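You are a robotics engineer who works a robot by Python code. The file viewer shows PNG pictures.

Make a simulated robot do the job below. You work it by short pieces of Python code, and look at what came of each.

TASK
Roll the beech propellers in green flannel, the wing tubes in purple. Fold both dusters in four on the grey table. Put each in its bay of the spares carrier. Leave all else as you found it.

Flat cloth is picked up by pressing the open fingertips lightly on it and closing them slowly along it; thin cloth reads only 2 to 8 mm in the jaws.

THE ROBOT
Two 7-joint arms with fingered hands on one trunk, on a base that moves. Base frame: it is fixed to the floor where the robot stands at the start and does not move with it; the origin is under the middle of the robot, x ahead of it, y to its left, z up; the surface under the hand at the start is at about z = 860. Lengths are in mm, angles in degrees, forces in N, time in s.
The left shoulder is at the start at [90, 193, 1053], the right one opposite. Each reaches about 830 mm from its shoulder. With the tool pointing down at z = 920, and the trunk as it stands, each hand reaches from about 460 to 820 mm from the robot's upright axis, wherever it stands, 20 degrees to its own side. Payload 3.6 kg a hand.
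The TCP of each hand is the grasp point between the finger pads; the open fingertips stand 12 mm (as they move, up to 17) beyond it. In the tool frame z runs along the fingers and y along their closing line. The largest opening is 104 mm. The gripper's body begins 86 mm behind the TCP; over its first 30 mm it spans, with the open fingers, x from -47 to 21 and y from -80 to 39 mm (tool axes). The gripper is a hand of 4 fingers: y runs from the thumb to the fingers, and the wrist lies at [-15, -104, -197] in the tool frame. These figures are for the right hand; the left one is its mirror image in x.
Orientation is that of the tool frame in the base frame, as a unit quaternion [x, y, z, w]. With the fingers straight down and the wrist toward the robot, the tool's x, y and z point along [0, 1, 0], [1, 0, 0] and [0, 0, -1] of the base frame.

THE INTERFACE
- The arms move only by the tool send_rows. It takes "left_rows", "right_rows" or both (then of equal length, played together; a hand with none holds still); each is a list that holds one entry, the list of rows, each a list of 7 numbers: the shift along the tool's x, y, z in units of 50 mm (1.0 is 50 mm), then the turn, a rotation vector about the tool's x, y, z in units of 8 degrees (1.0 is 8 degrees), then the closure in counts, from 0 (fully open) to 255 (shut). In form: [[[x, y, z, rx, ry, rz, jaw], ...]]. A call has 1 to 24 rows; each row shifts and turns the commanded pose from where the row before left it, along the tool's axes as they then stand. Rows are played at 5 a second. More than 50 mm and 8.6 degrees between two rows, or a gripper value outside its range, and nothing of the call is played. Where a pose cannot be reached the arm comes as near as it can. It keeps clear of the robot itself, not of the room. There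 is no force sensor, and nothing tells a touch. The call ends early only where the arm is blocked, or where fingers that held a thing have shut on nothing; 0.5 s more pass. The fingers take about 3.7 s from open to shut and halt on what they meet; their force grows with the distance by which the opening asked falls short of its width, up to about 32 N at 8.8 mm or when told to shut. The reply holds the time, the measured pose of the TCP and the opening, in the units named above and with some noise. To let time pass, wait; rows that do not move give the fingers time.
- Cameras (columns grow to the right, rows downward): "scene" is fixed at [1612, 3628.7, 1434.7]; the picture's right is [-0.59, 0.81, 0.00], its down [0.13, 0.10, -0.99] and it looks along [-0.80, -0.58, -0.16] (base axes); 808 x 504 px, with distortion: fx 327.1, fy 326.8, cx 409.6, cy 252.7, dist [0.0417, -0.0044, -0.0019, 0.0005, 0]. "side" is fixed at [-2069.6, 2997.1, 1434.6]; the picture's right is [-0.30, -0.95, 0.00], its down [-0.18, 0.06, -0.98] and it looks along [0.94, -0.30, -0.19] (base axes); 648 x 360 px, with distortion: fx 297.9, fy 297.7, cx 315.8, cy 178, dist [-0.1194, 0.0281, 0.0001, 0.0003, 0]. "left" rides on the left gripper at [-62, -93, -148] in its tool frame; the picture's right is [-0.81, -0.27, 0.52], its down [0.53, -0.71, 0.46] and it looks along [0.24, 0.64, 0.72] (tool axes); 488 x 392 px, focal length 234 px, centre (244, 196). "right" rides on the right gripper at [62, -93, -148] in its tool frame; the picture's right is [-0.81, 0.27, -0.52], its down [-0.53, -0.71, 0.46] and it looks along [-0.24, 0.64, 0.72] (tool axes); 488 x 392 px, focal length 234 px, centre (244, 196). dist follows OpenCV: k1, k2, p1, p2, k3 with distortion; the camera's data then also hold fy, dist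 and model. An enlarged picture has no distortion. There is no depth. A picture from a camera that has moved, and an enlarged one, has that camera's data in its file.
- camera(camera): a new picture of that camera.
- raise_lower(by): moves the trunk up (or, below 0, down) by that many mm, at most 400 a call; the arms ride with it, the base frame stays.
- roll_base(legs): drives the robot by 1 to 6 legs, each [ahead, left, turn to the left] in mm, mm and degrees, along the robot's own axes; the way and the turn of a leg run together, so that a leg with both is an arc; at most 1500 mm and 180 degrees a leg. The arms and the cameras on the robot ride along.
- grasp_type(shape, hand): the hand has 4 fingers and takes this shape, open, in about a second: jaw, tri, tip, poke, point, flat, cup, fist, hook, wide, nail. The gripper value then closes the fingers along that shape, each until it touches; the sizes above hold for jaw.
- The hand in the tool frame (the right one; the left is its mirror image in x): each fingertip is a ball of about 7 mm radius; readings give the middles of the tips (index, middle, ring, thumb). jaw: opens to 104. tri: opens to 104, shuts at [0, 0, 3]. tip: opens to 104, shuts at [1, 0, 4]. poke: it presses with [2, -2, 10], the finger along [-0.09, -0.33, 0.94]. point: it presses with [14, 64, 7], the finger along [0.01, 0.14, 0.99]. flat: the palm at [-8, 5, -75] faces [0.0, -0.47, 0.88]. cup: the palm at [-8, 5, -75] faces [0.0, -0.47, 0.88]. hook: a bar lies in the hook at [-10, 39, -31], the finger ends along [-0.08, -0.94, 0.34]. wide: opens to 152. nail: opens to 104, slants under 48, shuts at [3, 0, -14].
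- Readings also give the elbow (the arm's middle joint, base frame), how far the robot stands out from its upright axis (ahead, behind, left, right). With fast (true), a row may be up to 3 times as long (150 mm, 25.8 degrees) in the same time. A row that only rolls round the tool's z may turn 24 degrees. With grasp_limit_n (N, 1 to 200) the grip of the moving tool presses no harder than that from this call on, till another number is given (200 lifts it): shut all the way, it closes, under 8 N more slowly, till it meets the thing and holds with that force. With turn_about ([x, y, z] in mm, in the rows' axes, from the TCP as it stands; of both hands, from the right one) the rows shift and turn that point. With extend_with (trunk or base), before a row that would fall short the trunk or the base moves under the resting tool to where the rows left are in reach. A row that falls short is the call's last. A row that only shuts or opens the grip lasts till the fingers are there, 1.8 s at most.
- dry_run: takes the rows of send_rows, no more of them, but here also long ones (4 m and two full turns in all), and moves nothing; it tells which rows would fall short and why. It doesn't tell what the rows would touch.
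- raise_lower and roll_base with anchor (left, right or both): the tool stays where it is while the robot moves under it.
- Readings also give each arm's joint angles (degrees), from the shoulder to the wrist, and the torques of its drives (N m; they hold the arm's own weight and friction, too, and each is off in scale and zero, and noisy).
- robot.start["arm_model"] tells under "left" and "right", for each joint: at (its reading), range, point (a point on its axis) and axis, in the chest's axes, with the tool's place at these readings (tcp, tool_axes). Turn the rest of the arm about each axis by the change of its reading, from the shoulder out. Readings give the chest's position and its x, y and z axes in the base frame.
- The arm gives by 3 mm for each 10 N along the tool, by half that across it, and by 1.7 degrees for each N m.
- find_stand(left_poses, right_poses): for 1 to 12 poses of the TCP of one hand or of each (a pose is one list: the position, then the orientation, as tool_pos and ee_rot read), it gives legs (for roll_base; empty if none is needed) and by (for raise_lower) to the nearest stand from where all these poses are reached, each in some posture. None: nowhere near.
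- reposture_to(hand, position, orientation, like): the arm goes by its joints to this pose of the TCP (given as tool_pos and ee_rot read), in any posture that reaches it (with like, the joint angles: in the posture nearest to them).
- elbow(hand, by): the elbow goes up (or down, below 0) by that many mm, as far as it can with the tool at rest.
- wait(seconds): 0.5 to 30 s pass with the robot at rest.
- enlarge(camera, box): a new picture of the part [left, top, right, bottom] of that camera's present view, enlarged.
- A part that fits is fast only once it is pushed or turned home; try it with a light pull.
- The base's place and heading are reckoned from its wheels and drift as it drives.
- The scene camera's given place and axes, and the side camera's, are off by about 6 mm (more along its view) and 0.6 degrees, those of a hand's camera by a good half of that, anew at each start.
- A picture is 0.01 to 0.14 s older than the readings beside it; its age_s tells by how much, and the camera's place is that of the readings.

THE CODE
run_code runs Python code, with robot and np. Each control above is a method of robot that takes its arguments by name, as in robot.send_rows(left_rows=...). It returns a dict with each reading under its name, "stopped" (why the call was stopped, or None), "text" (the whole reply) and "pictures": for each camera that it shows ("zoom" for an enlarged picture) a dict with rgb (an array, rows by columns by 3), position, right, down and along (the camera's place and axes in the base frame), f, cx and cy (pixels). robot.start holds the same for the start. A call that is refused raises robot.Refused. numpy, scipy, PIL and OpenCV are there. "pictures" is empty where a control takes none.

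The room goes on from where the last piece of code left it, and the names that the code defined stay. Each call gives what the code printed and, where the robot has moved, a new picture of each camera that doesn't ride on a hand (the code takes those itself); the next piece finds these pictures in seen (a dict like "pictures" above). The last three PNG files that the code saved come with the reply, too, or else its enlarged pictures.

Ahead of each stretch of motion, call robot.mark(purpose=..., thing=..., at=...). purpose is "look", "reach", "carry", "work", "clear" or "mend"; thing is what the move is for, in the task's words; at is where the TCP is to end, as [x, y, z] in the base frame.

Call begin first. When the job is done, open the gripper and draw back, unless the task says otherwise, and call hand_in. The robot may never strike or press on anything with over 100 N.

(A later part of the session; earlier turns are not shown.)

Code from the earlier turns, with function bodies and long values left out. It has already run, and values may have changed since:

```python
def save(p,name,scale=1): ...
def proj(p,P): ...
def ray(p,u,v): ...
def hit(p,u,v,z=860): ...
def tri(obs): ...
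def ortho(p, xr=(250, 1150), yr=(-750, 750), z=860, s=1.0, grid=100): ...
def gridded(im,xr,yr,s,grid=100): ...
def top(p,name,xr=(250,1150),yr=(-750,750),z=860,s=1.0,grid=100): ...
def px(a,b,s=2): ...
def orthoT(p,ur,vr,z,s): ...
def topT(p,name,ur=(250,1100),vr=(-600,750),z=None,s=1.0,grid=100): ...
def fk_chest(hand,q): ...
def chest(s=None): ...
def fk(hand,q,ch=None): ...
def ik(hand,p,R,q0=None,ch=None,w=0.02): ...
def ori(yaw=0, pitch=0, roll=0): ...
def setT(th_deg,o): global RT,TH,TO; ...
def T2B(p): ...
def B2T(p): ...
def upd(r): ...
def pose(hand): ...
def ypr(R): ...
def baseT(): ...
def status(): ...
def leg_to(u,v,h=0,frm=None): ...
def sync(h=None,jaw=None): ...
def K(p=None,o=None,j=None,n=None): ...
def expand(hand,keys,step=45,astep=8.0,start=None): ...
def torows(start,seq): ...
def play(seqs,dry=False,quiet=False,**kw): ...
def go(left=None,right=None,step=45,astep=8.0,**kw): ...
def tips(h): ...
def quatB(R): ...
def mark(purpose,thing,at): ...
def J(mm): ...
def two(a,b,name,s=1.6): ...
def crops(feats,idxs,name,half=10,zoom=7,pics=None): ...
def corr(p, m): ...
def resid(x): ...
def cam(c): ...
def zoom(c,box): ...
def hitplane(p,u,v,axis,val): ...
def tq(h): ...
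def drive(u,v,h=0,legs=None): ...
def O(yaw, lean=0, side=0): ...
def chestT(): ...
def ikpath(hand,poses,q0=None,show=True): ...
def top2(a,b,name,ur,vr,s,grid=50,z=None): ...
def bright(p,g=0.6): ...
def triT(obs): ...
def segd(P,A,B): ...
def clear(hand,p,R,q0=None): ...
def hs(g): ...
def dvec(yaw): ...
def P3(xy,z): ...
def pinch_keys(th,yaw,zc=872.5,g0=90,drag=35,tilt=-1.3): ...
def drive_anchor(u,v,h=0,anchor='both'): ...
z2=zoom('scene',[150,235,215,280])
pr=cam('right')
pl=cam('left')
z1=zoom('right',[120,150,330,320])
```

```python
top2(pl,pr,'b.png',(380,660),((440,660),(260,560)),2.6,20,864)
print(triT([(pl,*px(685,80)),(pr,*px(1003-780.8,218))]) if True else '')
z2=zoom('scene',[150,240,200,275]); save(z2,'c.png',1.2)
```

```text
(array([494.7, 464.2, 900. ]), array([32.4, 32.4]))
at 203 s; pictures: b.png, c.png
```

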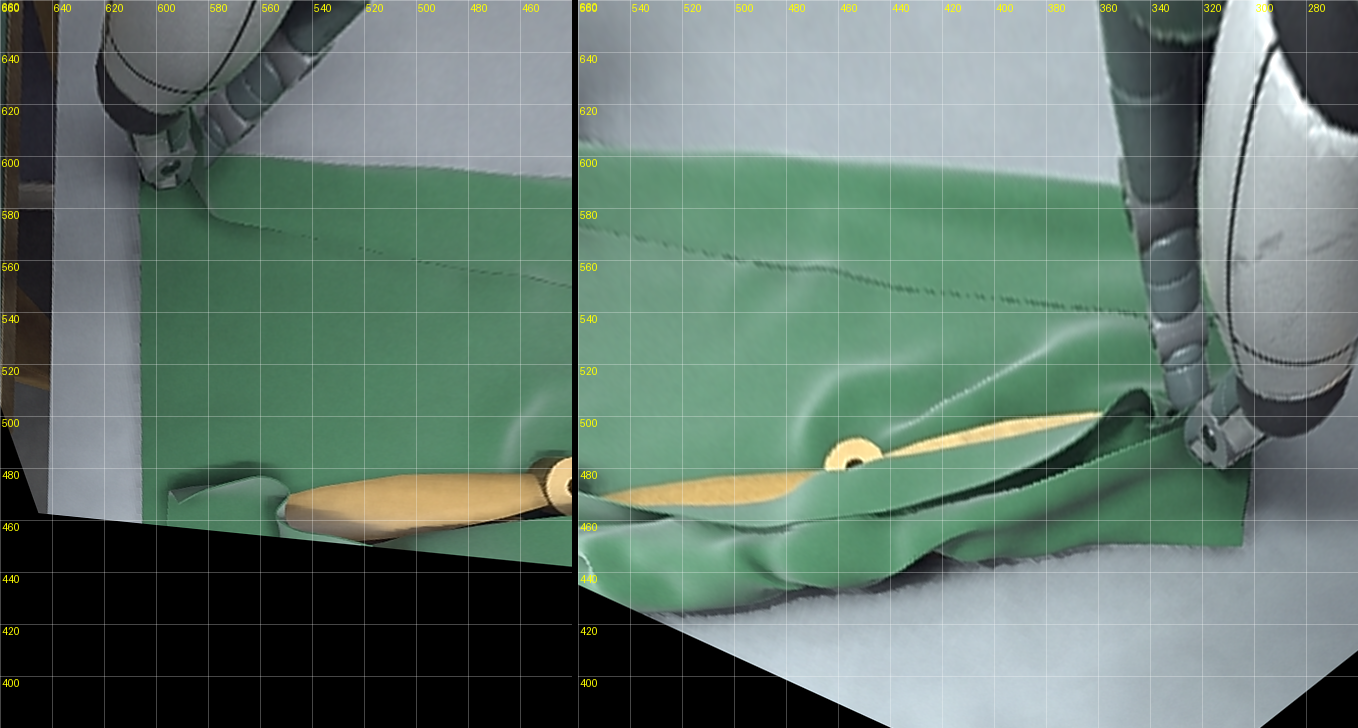

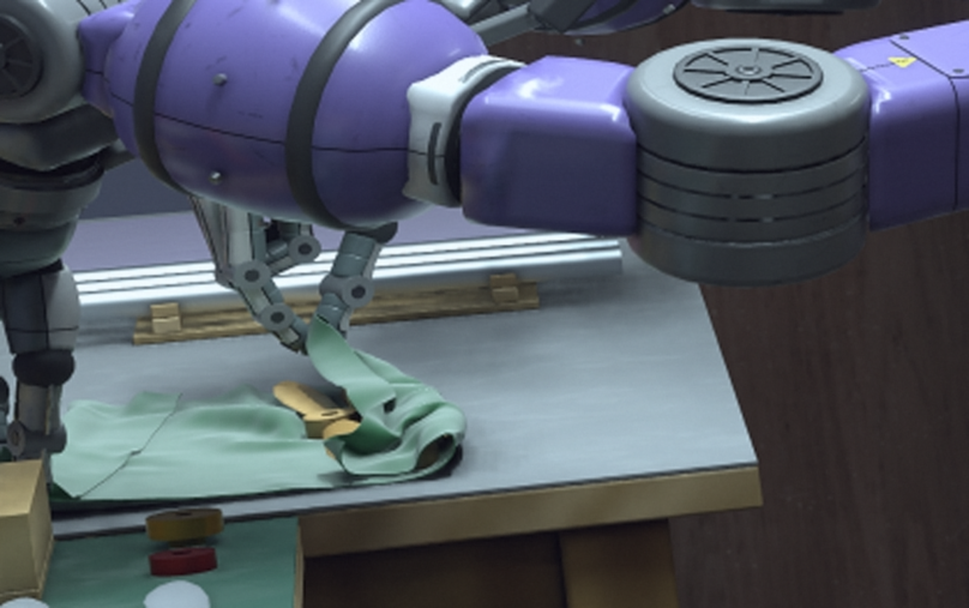

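```python
r=go(right=[K((489,325,888),(26,-1),n=2),K((495,326,878),(28,-1),n=2)])
mark('reach','green flannel outer flap right corner',(548,355,925))
r=go(right=[K(j=J(24)),K((499,326,905),(34,-1),J(36),n=2),K((530,340,935),(70,-1),J(80))])
pr=cam('right'); pl=cam('left'); two(pl,pr,'a.png')
top2(pl,pr,'b.png',(380,660),((440,660),(260,560)),2.6,20,864)
```

```text
right [495.  326.3 877.3] [27.8 -0.9  0.2] err [ 0.   0.3 -0.7] 0.3 open 12.2 q [122, 53, -82, 114, 68, -64, 37]
right [529.6 341.2 935. ] [69.9 -1.3  0.4] err [-0.4  1.2  0. ] 0.5 open 78.0 q [124, 42, -74, 85, 106, -71, -28]
at 207 s; pictures: scene, side, a.png, b.png
```

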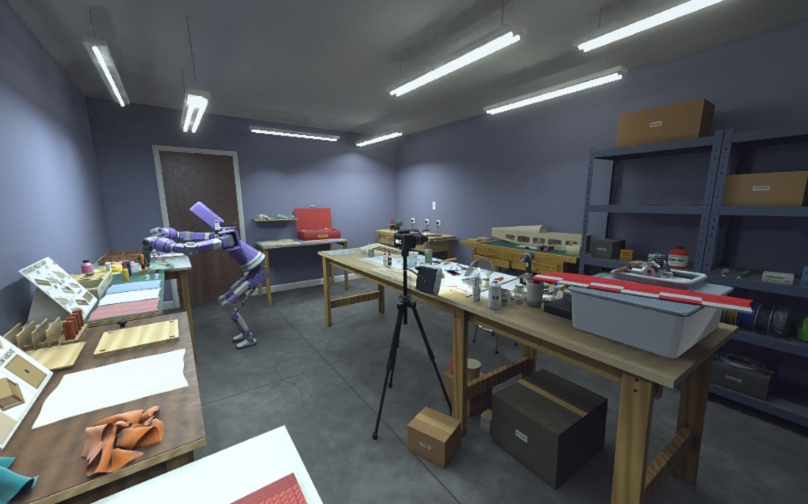

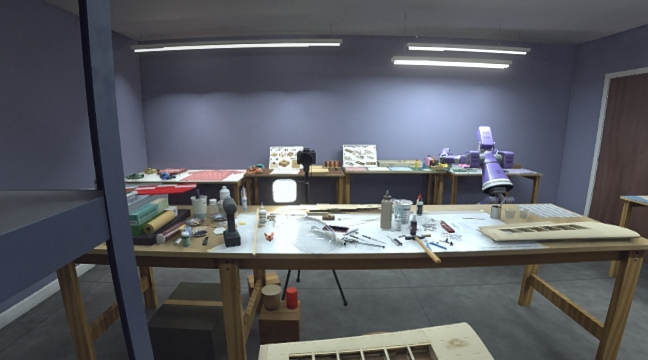

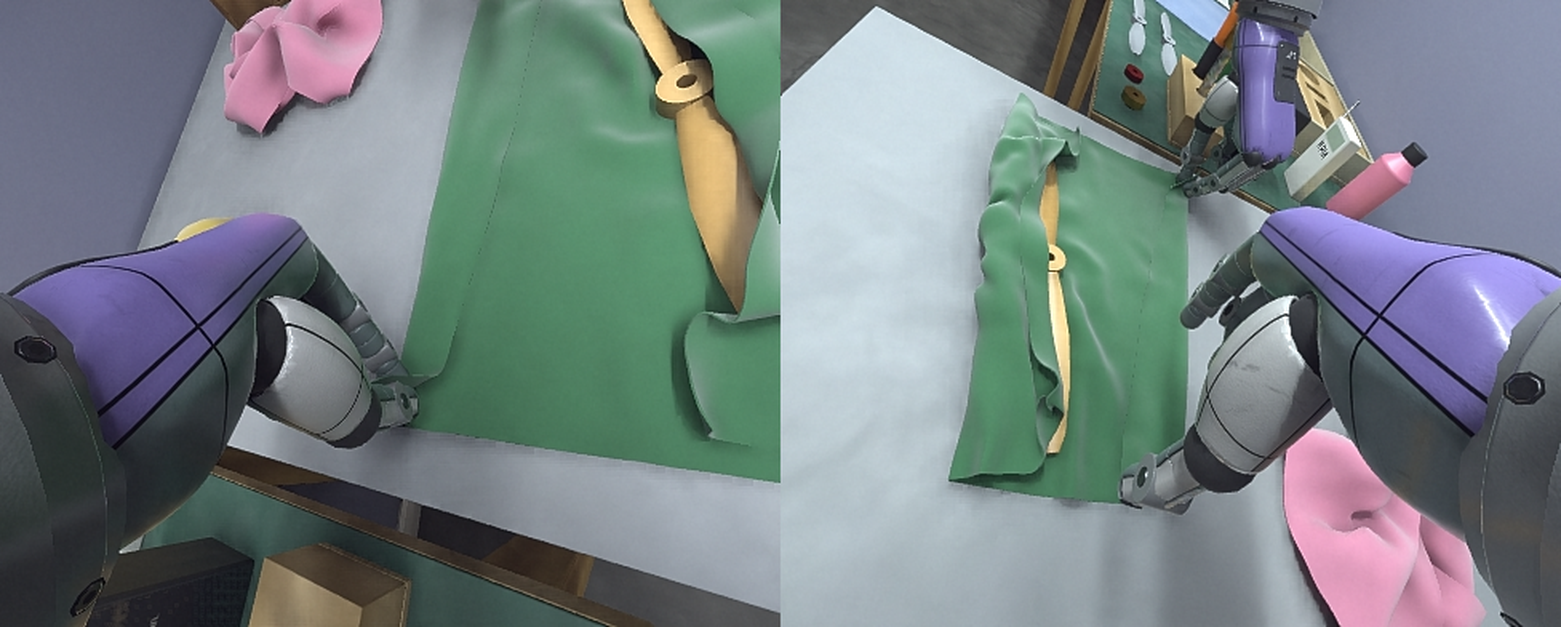

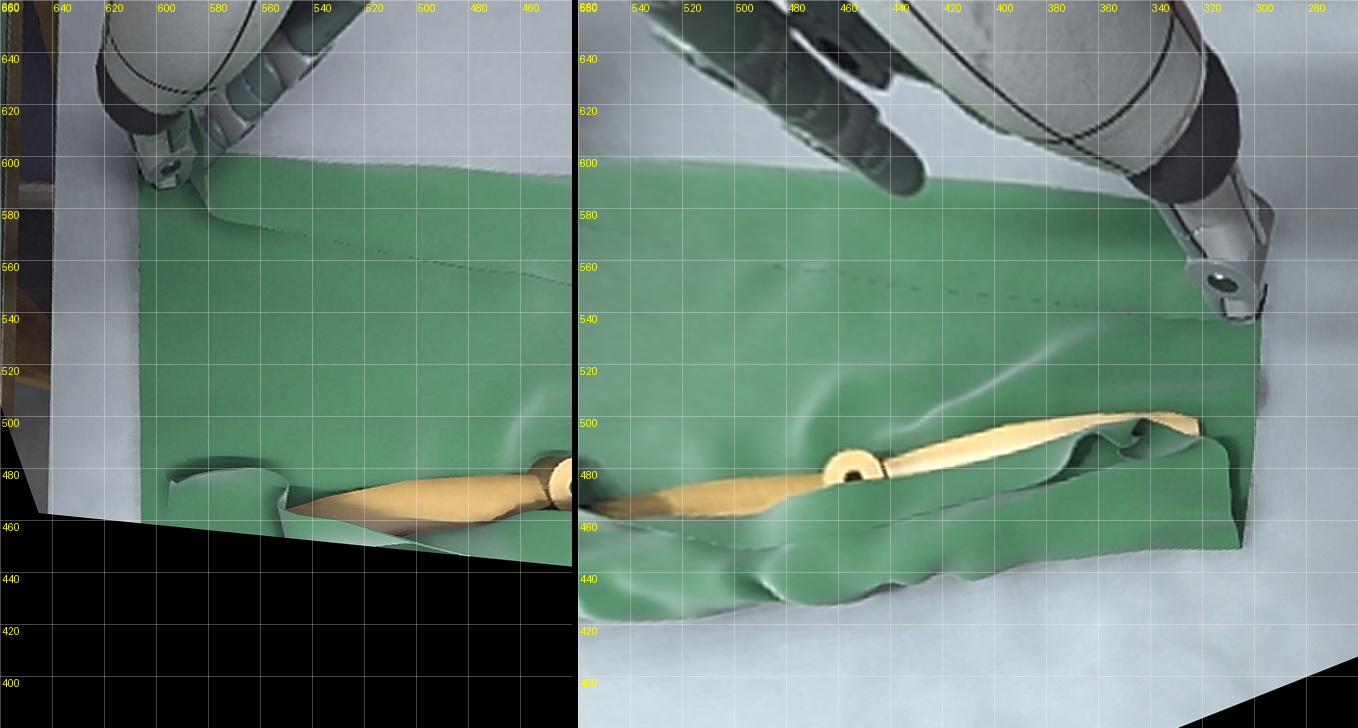

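```python
pk=pinch_keys((549,313),80,zc=873.2,g0=84,drag=25)
mark('reach','green flannel outer flap right corner',P3(pk['end'],873))
r=go(right=[pk['pre']]+pk['down']); print(tips('right').round(1))
r=go(right=pk['ph1']); print(tips('right').round(1))
pr=cam('right'); z1=zoom('right',[150,150,330,330]); save(pr,'a.png',1.6); save(z1,'b.png',1.8)
```

```text
right [557.5 362.  873.1] [80.  -1.4  0.2] err [-0.   0.5 -0.1] 0.2 open 83.2 q [117, 33, -74, 71, 107, -72, -46]
[[566.1 410.  870.1]
 [565.  354.9 919.2]
 [580.9 349.4 928. ]
 [550.2 312.7 868.6]]
right [559.4 373.9 873.2] [80.  -1.3  0.2] err [-0.4  0.  -0.2] 0.2 open 59.2 q [119, 32, -76, 70, 108, -70, -46]
[[565.6 409.  871.1]
 [566.8 366.9 919.4]
 [582.5 361.1 928.9]
 [552.6 336.1 869.5]]
at 210 s; pictures: scene, side, a.png, b.png
```

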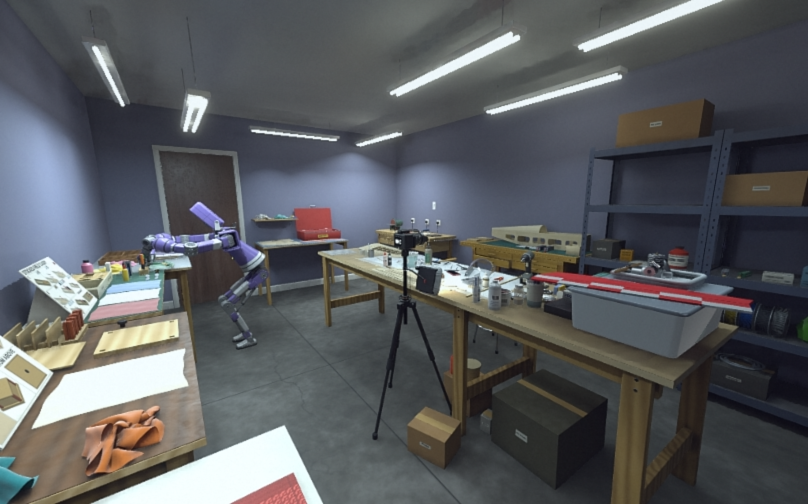

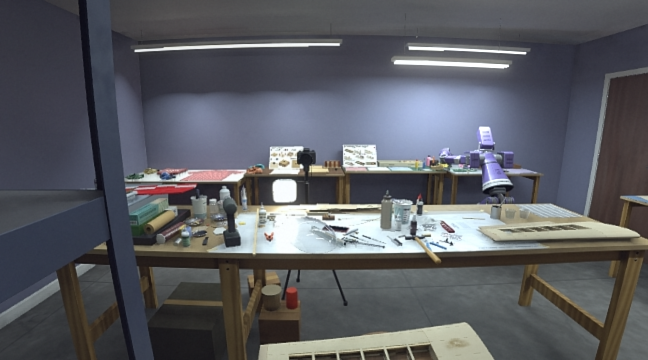

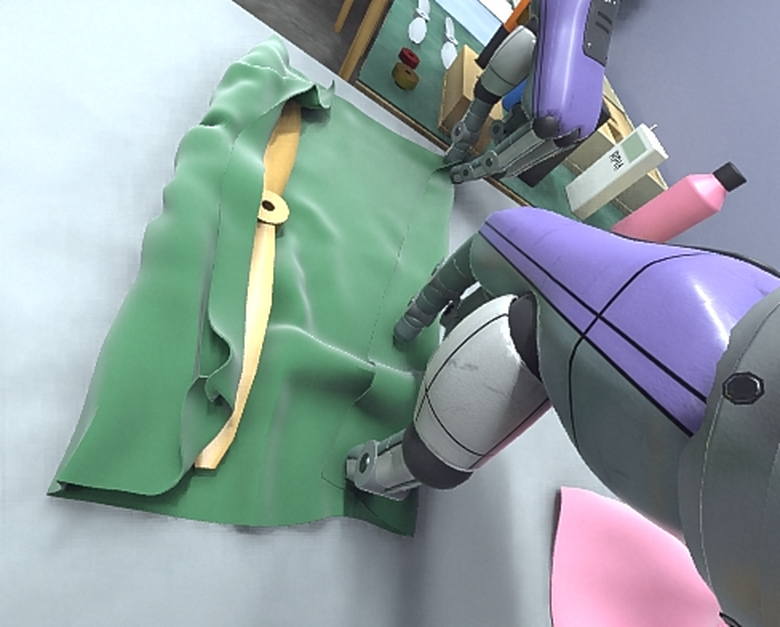

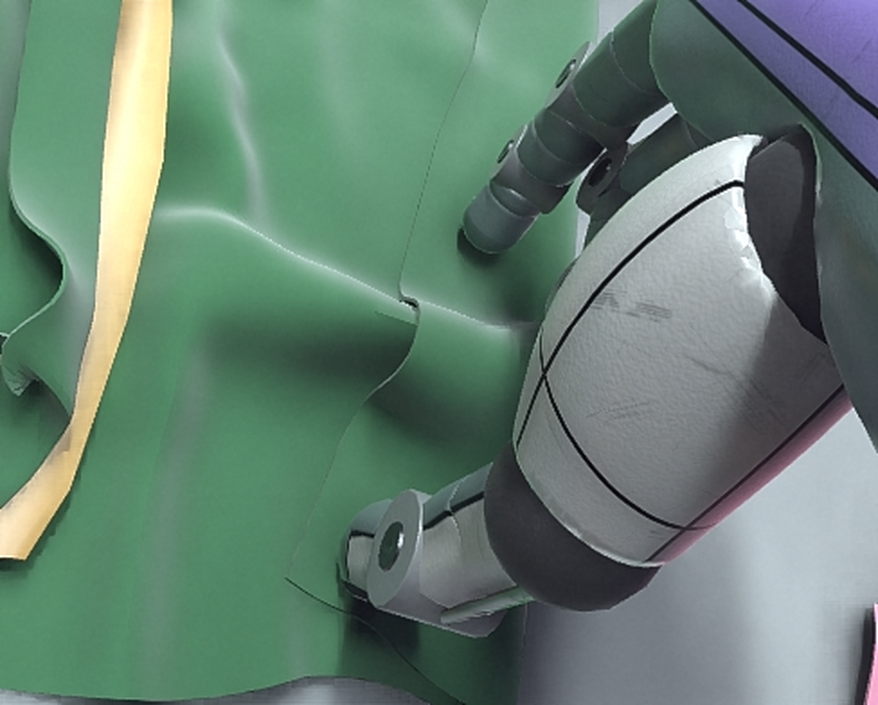

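```python
d=dvec(80); th=np.array([549,313])+31*d; idx=np.array([549,313])+2*hs(84)*d
g1=84-31
ks=[K(P3(idx-hs(g1)*d,873.3),(80,-1.3),J(g1),n=2),
    K(P3(th+hs(22)*d,874.0),(80,-3.5),J(22),n=7),
    K(P3(th+hs(12)*d,876.6),(80,-3),J(12),n=3),
    K(P3(th+hs(2)*d,877),(80,-3),J(2),n=3),K(j=255)]
r=go(right=ks); print(tips('right').round(1))
mark('work','green flannel outer flap',(545,335,900))
r=go(right=[K((552,343,895),(78,-2),n=2)])
pr=cam('right'); z1=zoom('right',[150,150,330,330]); save(pr,'a.png',1.6); save(z1,'b.png',1.8)
```

```text
right [555.9 352.4 876.6] [80.  -2.9  0. ] err [ 0.   0.7 -0.4] 0.1 open 8.4 q [118, 36, -74, 72, 110, -71, -48]
[[555.4 359.3 873.8]
 [564.6 346.3 935.1]
 [579.8 340.9 942.5]
 [553.  345.  875.7]]
right [551.7 344.6 894.8] [78.2 -2.2 -0.1] err [-0.3  1.6 -0.2] 0.3 open 7.5 q [120, 37, -74, 74, 109, -72, -44]
at 215 s; pictures: scene, side, a.png, b.png
```

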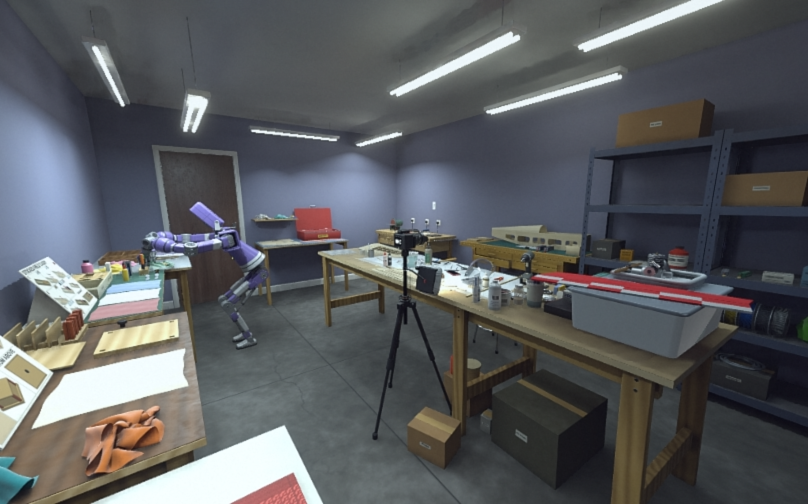

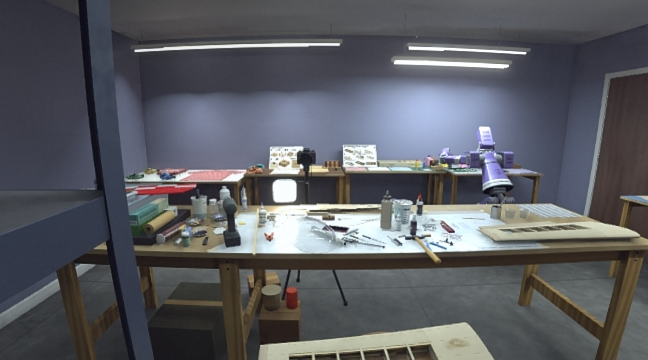

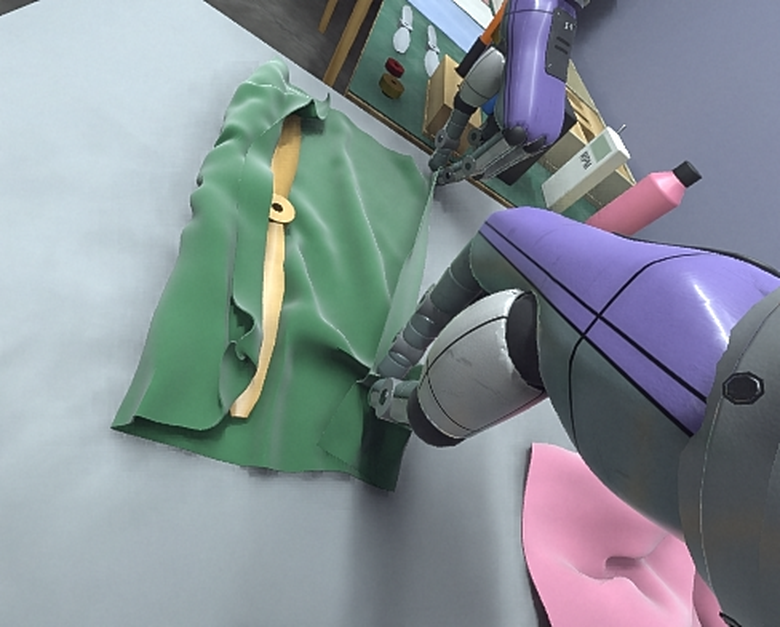

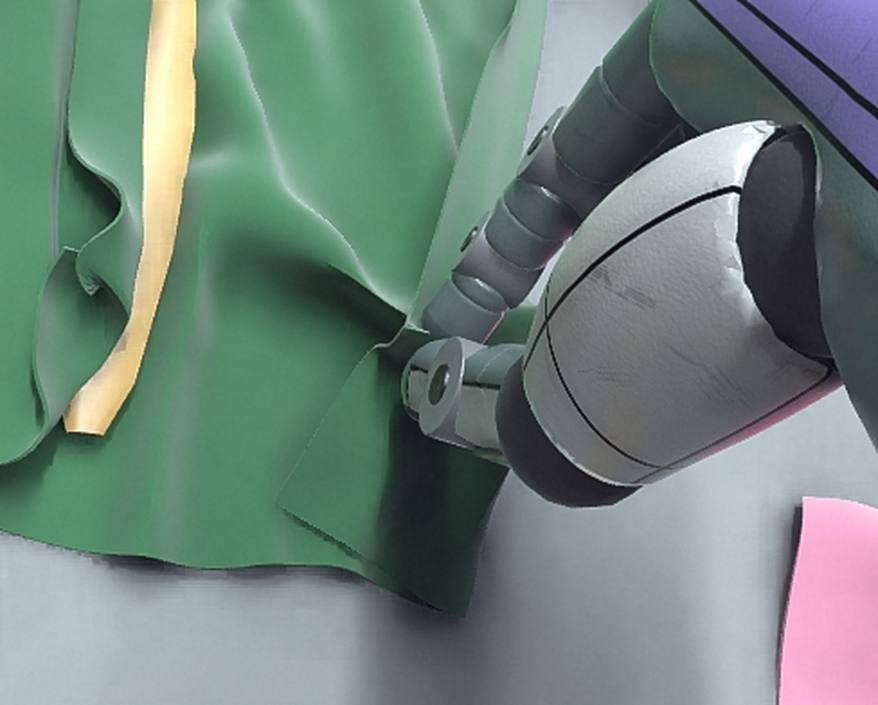

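```python
z2=zoom('scene',[140,240,190,275]); save(z2,'a.png',1.4)
z3=zoom('right',[205,205,265,265]); save(z3,'b.png',1.8)
pl=cam('left'); top2(pl,pr,'c.png',(380,660),((440,660),(260,560)),2.6,20,864)
```

```text
at 215 s; pictures: a.png, b.png, c.png
```

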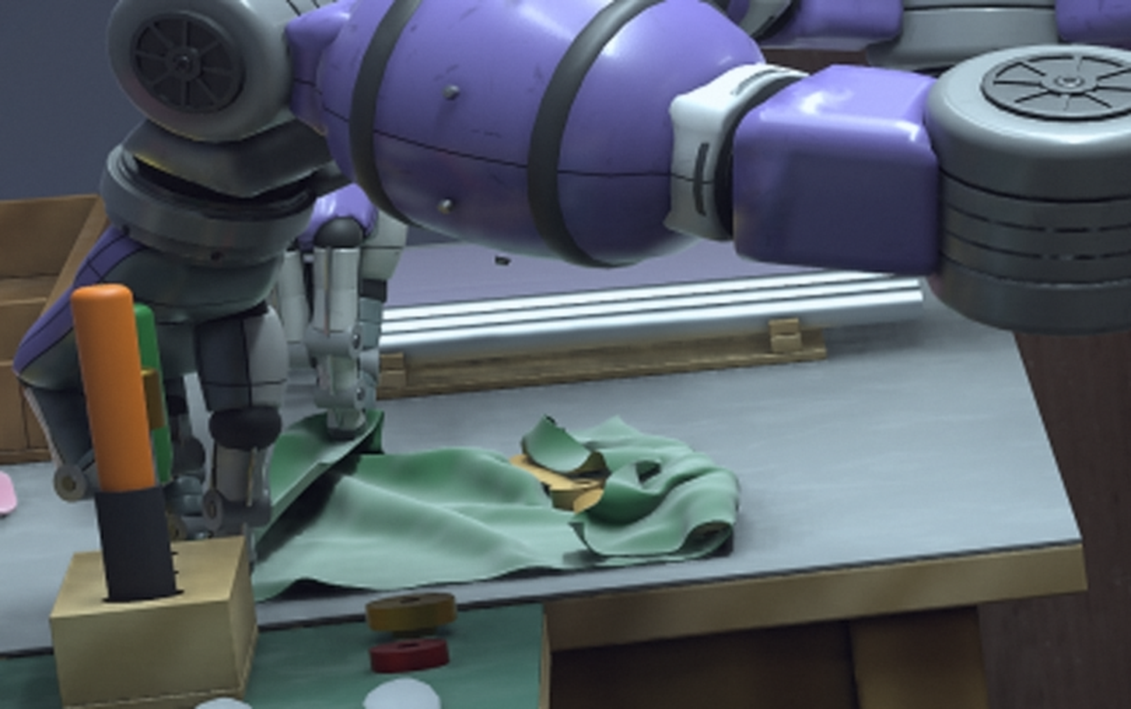

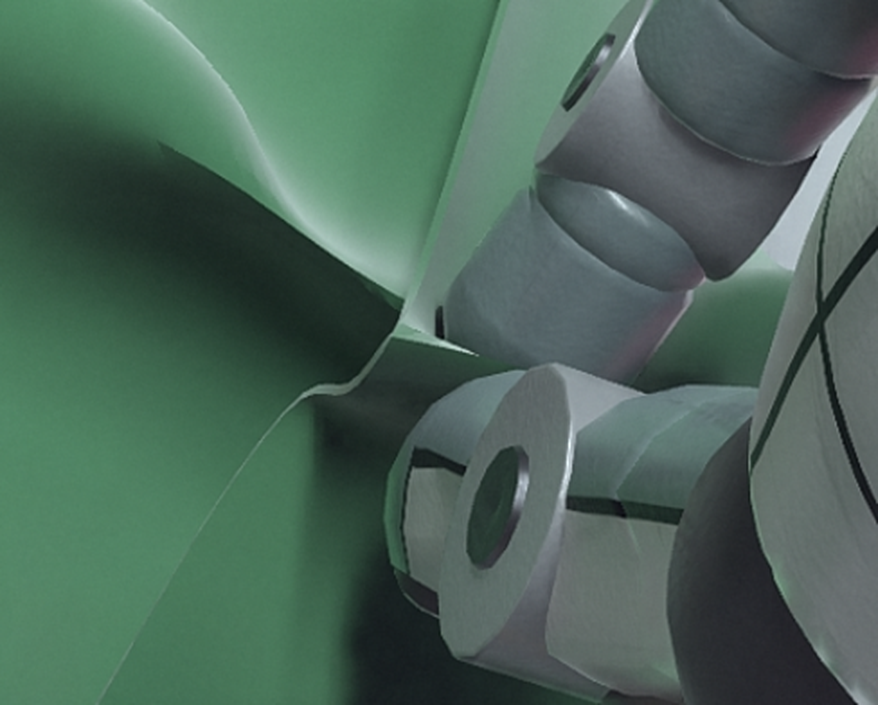

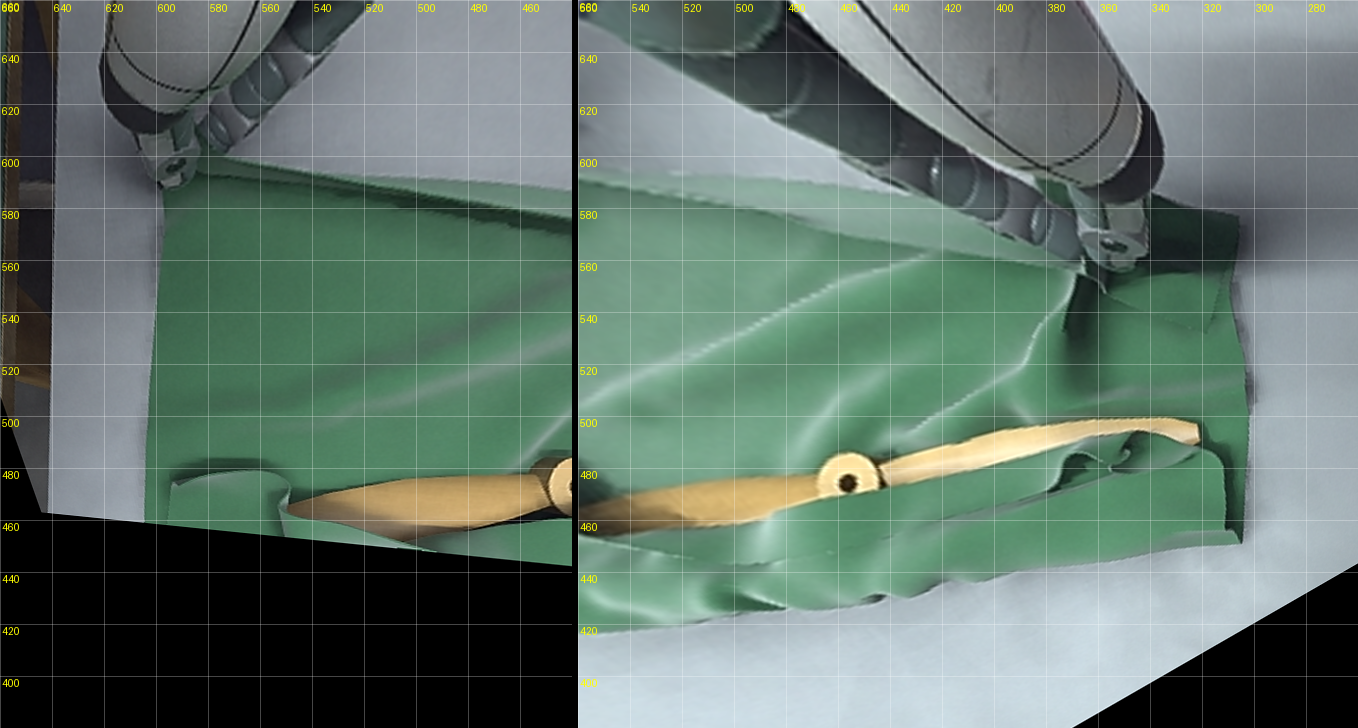

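```python
mark('work','green flannel outer flap over the propellers',(402,344,897))
L=[K((580,589,905),O(-57,2,-7),n=2),K((555,588,930),O(-60,1,-5),n=2),K((510,588,948),O(-62,0,-3),n=3),K((450,588,948),O(-62,0,0),n=3),K((402,588,926),O(-62,0,0),n=3)]
R_=[K((546,345,913),(76,-2),n=2),K((532,345,932),(74,-2),n=2),K((503,345,946),(72,-1),n=3),K((460,344,944),(70,-1),n=3),K((424,344,922),(68,-1),n=3)]
go(left=L,right=R_,dry=True)
```

```text
every row is in reach
left fingertips at the last pose, as now bent (base frame): [[561.0, 433.0, 922.0], [569.0, 443.0, 985.0], [584.0, 448.0, 992.0], [558.0, 446.0, 924.0]]
right fingertips at the last pose, as now bent (base frame): [[511.0, 208.0, 919.0], [513.0, 193.0, 980.0], [524.0, 181.0, 987.0], [504.0, 196.0, 920.0]]
at 215 s; pictures: scene, side
```

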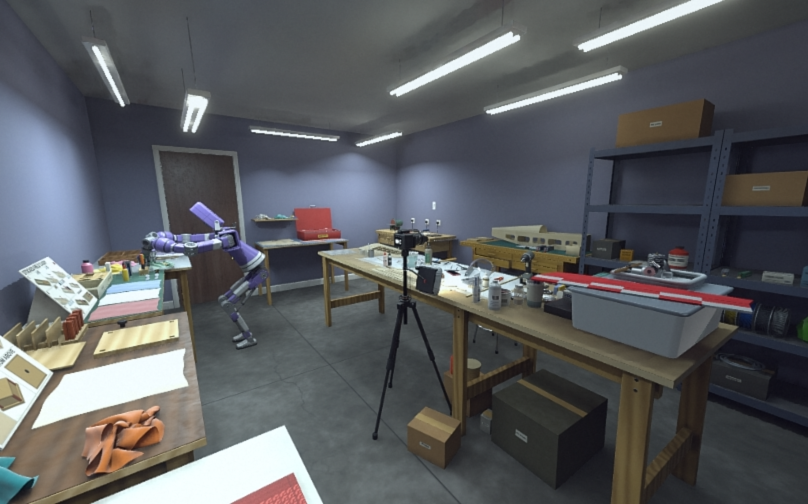

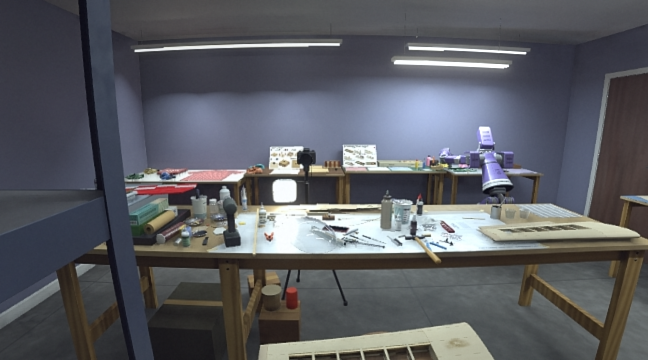

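```python
r=go(left=L[:3],right=R_[:3])
z2=zoom('scene',[145,235,195,272]); save(z2,'a.png',1.3)
pl=cam('left'); pr=cam('right'); two(pl,pr,'b.png')
```

```text
left [510.7 587.7 947.2] [-61.9   2.6   1.6] err [ 0.7 -0.3 -0.8] 0.2 open 1.7 q [117, 45, -60, 94, 93, -80, -16]
right [503.3 345.1 945.4] [72.  -1.1  0.1] err [ 0.3  0.1 -0.6] 0.1 open 4.3 q [125, 45, -74, 91, 107, -71, -26]
at 218 s; pictures: scene, side, a.png, b.png
```

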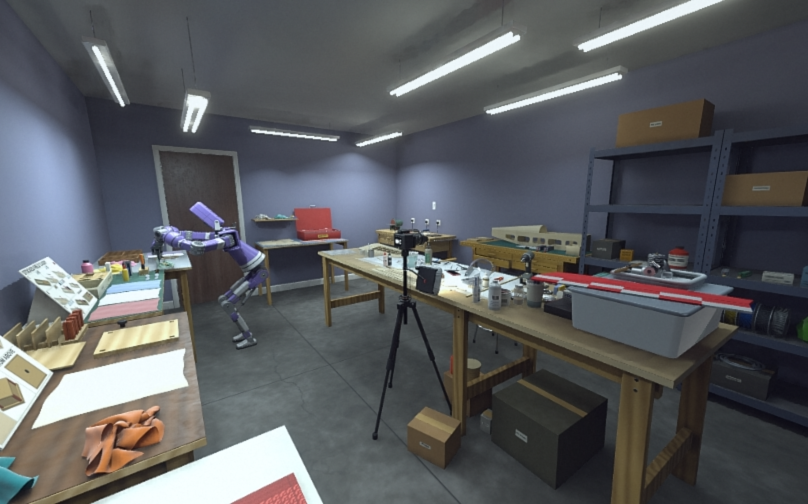

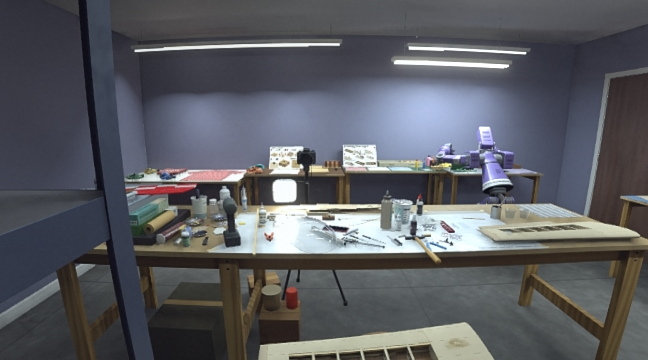

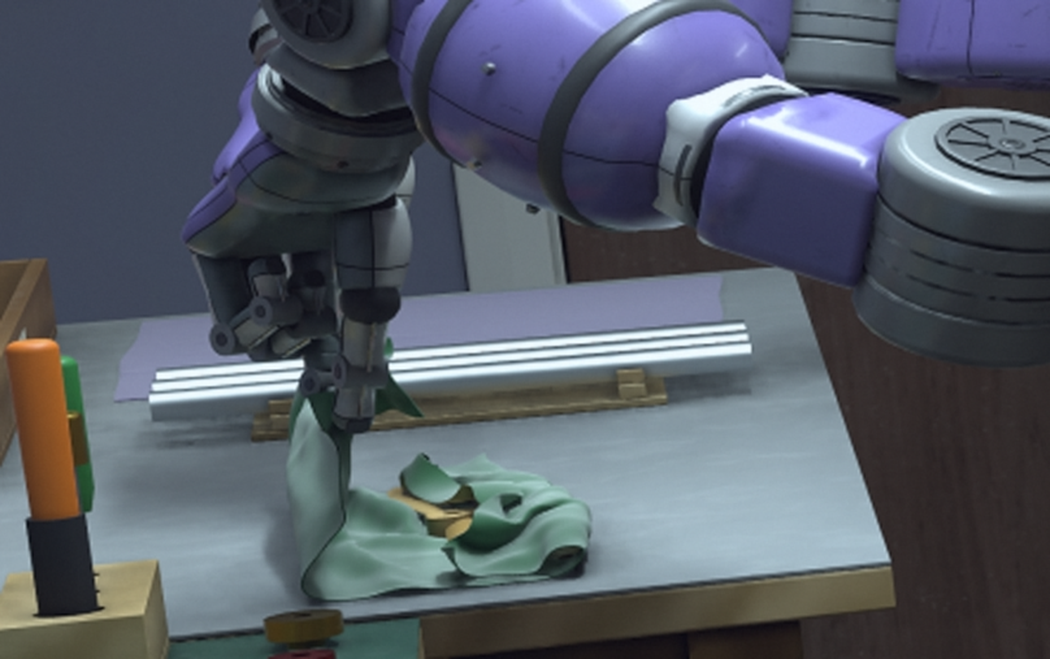

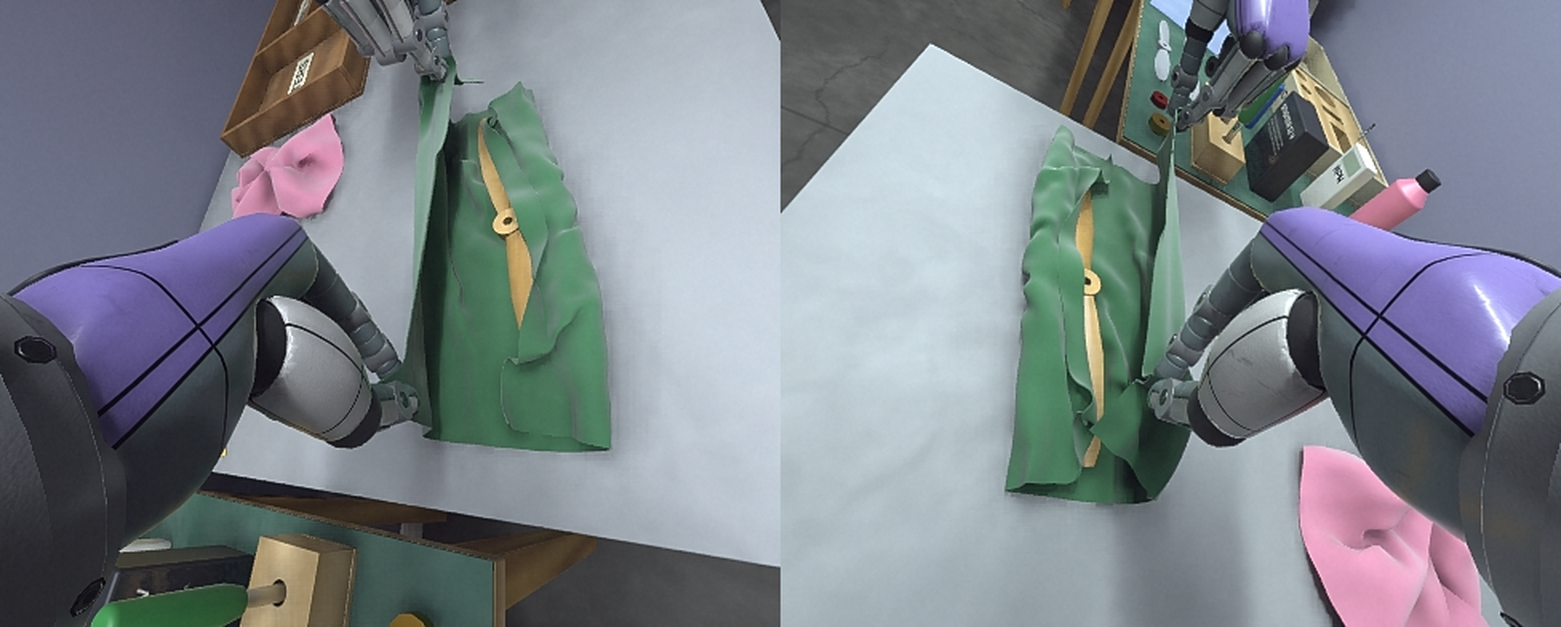

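```python
top2(pl,pr,'c.png',(380,600),((280,640),(270,630)),2.0,20,864)
for a in [(428,437),(610,450),(505,425)]: print('L',a,B2T(hit(pl,a[0]/1.6,a[1]/1.6,863)).round(0))
for a in [(1150,500),(1006,490),(1090,466)]: print('R',a,B2T(hit(pr,(a[0]-780.8)/1.6,a[1]/1.6,863)).round(0))
```

```text
L (428, 437) [534. 599. 863.]
L (610, 450) [428. 602. 863.]
L (505, 425) [482. 590. 863.]
R (1150, 500) [537. 306. 863.]
R (1006, 490) [452. 305. 863.]
R (1090, 466) [496. 322. 863.]
at 218 s; pictures: c.png
```

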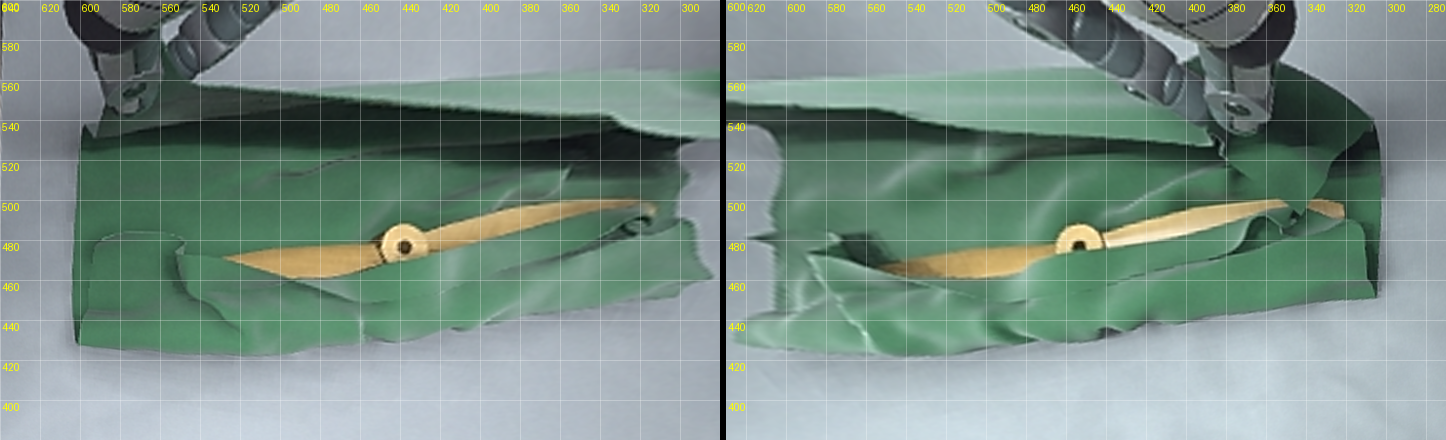

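```python
L=[K((455,588,955),O(-62,0,0),n=3),K((402,588,943),O(-62,0,0),n=3),K((366,588,914),O(-62,0,0),n=3),K((357,588,893),O(-62,0,0),n=2)]
R_=[K((460,345,952),(70,-1),n=3),K((418,344,937),(68,-1),n=3),K((391,344,910),(66,-1),n=3),K((385,344,892),(66,-1),n=2)]
mark('work','green flannel outer flap over the propellers',(385,344,876))
r=go(left=L,right=R_)
z2=zoom('scene',[155,245,205,280]); save(z2,'a.png',1.3)
pl=cam('left'); pr=cam('right'); two(pl,pr,'b.png')
top2(pl,pr,'c.png',(330,550),((280,640),(270,630)),2.0,20,866)
```

```text
left [356.7 587.3 893.1] [-61.9  -0.    0.2] err [-0.3 -0.7  0.1] 0.2 open 1.7 q [104, 68, -58, 133, 92, -68, 1]
right [384.4 344.6 891.7] [66.2 -1.1 -0.1] err [-0.6  0.6 -0.3] 0.2 open 5.5 q [120, 62, -77, 126, 94, -60, -2]
at 221 s; pictures: scene, side, a.png, b.png, c.png
```

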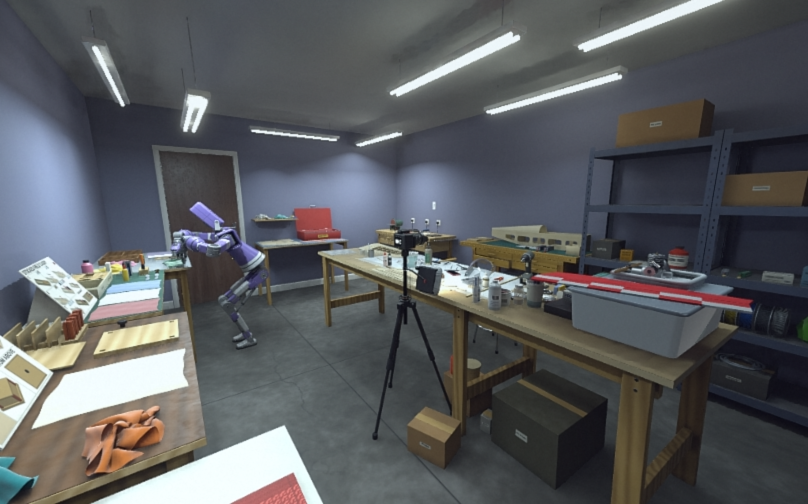

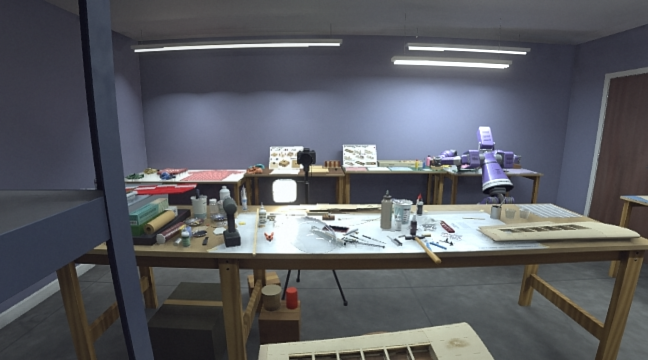

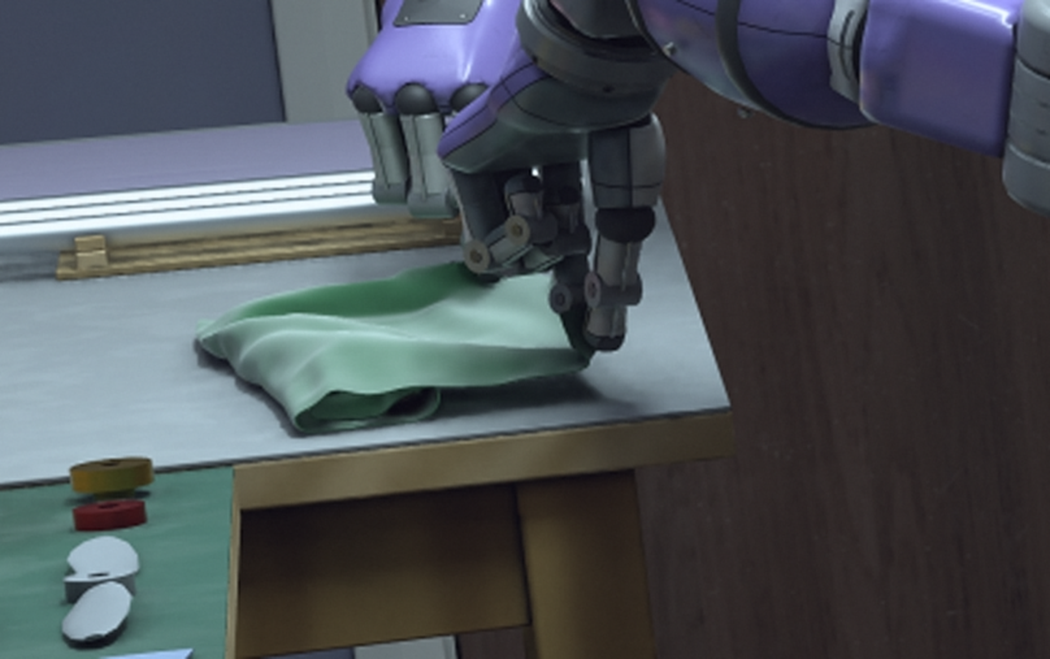

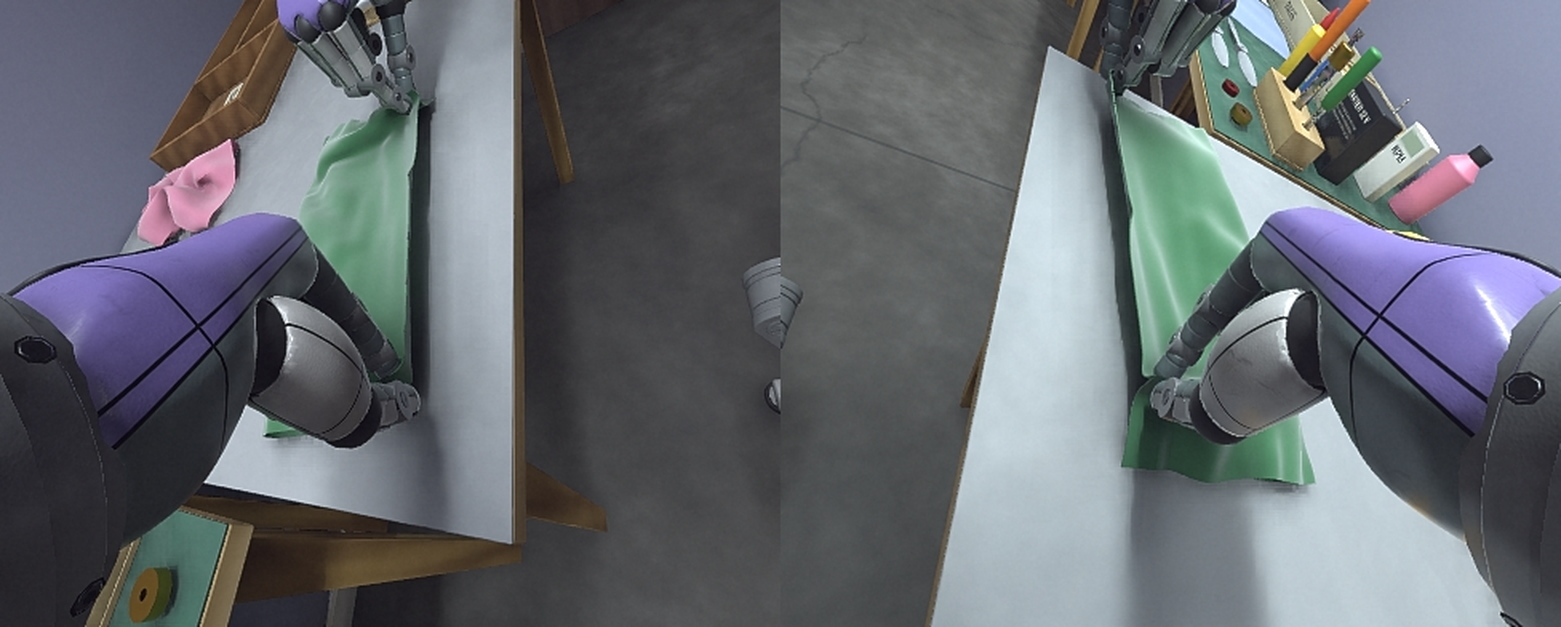

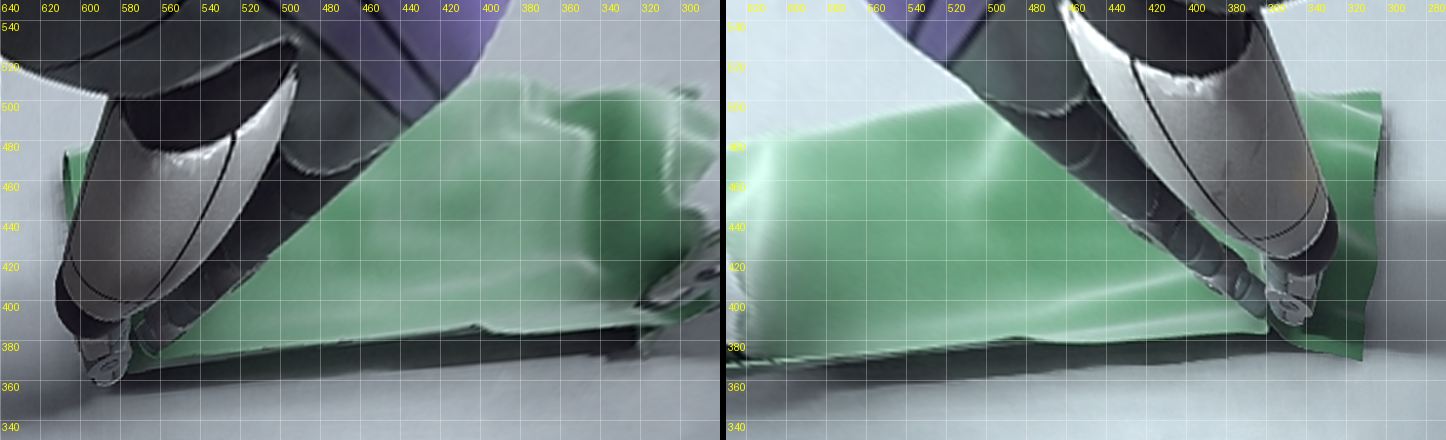

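```python
r=go(left=[K((358,588,876),n=2)],right=[K((386,344,876),n=2)])
mark('reach','green roll ends',(477,332,925))
L=[K(j=J(22),n=1),K((360,590,905),O(-56,0,0),J(34),n=2),K((425,584,935),O(-8,0,0),J(64))]
R_=[K(j=J(22),n=1),K((388,342,905),(60,-1),J(34),n=2),K((450,332,935),(14,-1),J(64))]
r=go(left=L,right=R_)
z2=zoom('scene',[155,245,205,280]); save(z2,'a.png',1.3)
pl=cam('left'); pr=cam('right'); two(pl,pr,'b.png')
top2(pl,pr,'c.png',(330,550),((380,640),(270,530)),2.8,20,866)
```

```text
left [358.4 587.3 875.9] [-61.9   0.1   0.1] err [ 0.4 -0.7 -0.1] 0.2 open 1.7 q [102, 68, -59, 133, 89, -66, 1]
right [386.6 344.1 876.2] [66.2 -1.1 -0.1] err [0.6 0.1 0.2] 0.2 open 3.2 q [118, 62, -78, 126, 92, -59, -3]
left [425.3 583.7 934.4] [-8.2  0.2 -0. ] err [ 0.3 -0.3 -0.6] 0.3 open 63.8 q [116, 52, -62, 131, 65, -94, 63]
right [450.2 331.9 934.8] [13.9 -1.1  0.2] err [ 0.2 -0.1 -0.2] 0.2 open 66.1 q [130, 52, -80, 125, 68, -80, 60]
at 228 s; pictures: scene, side, a.png, b.png, c.png
```

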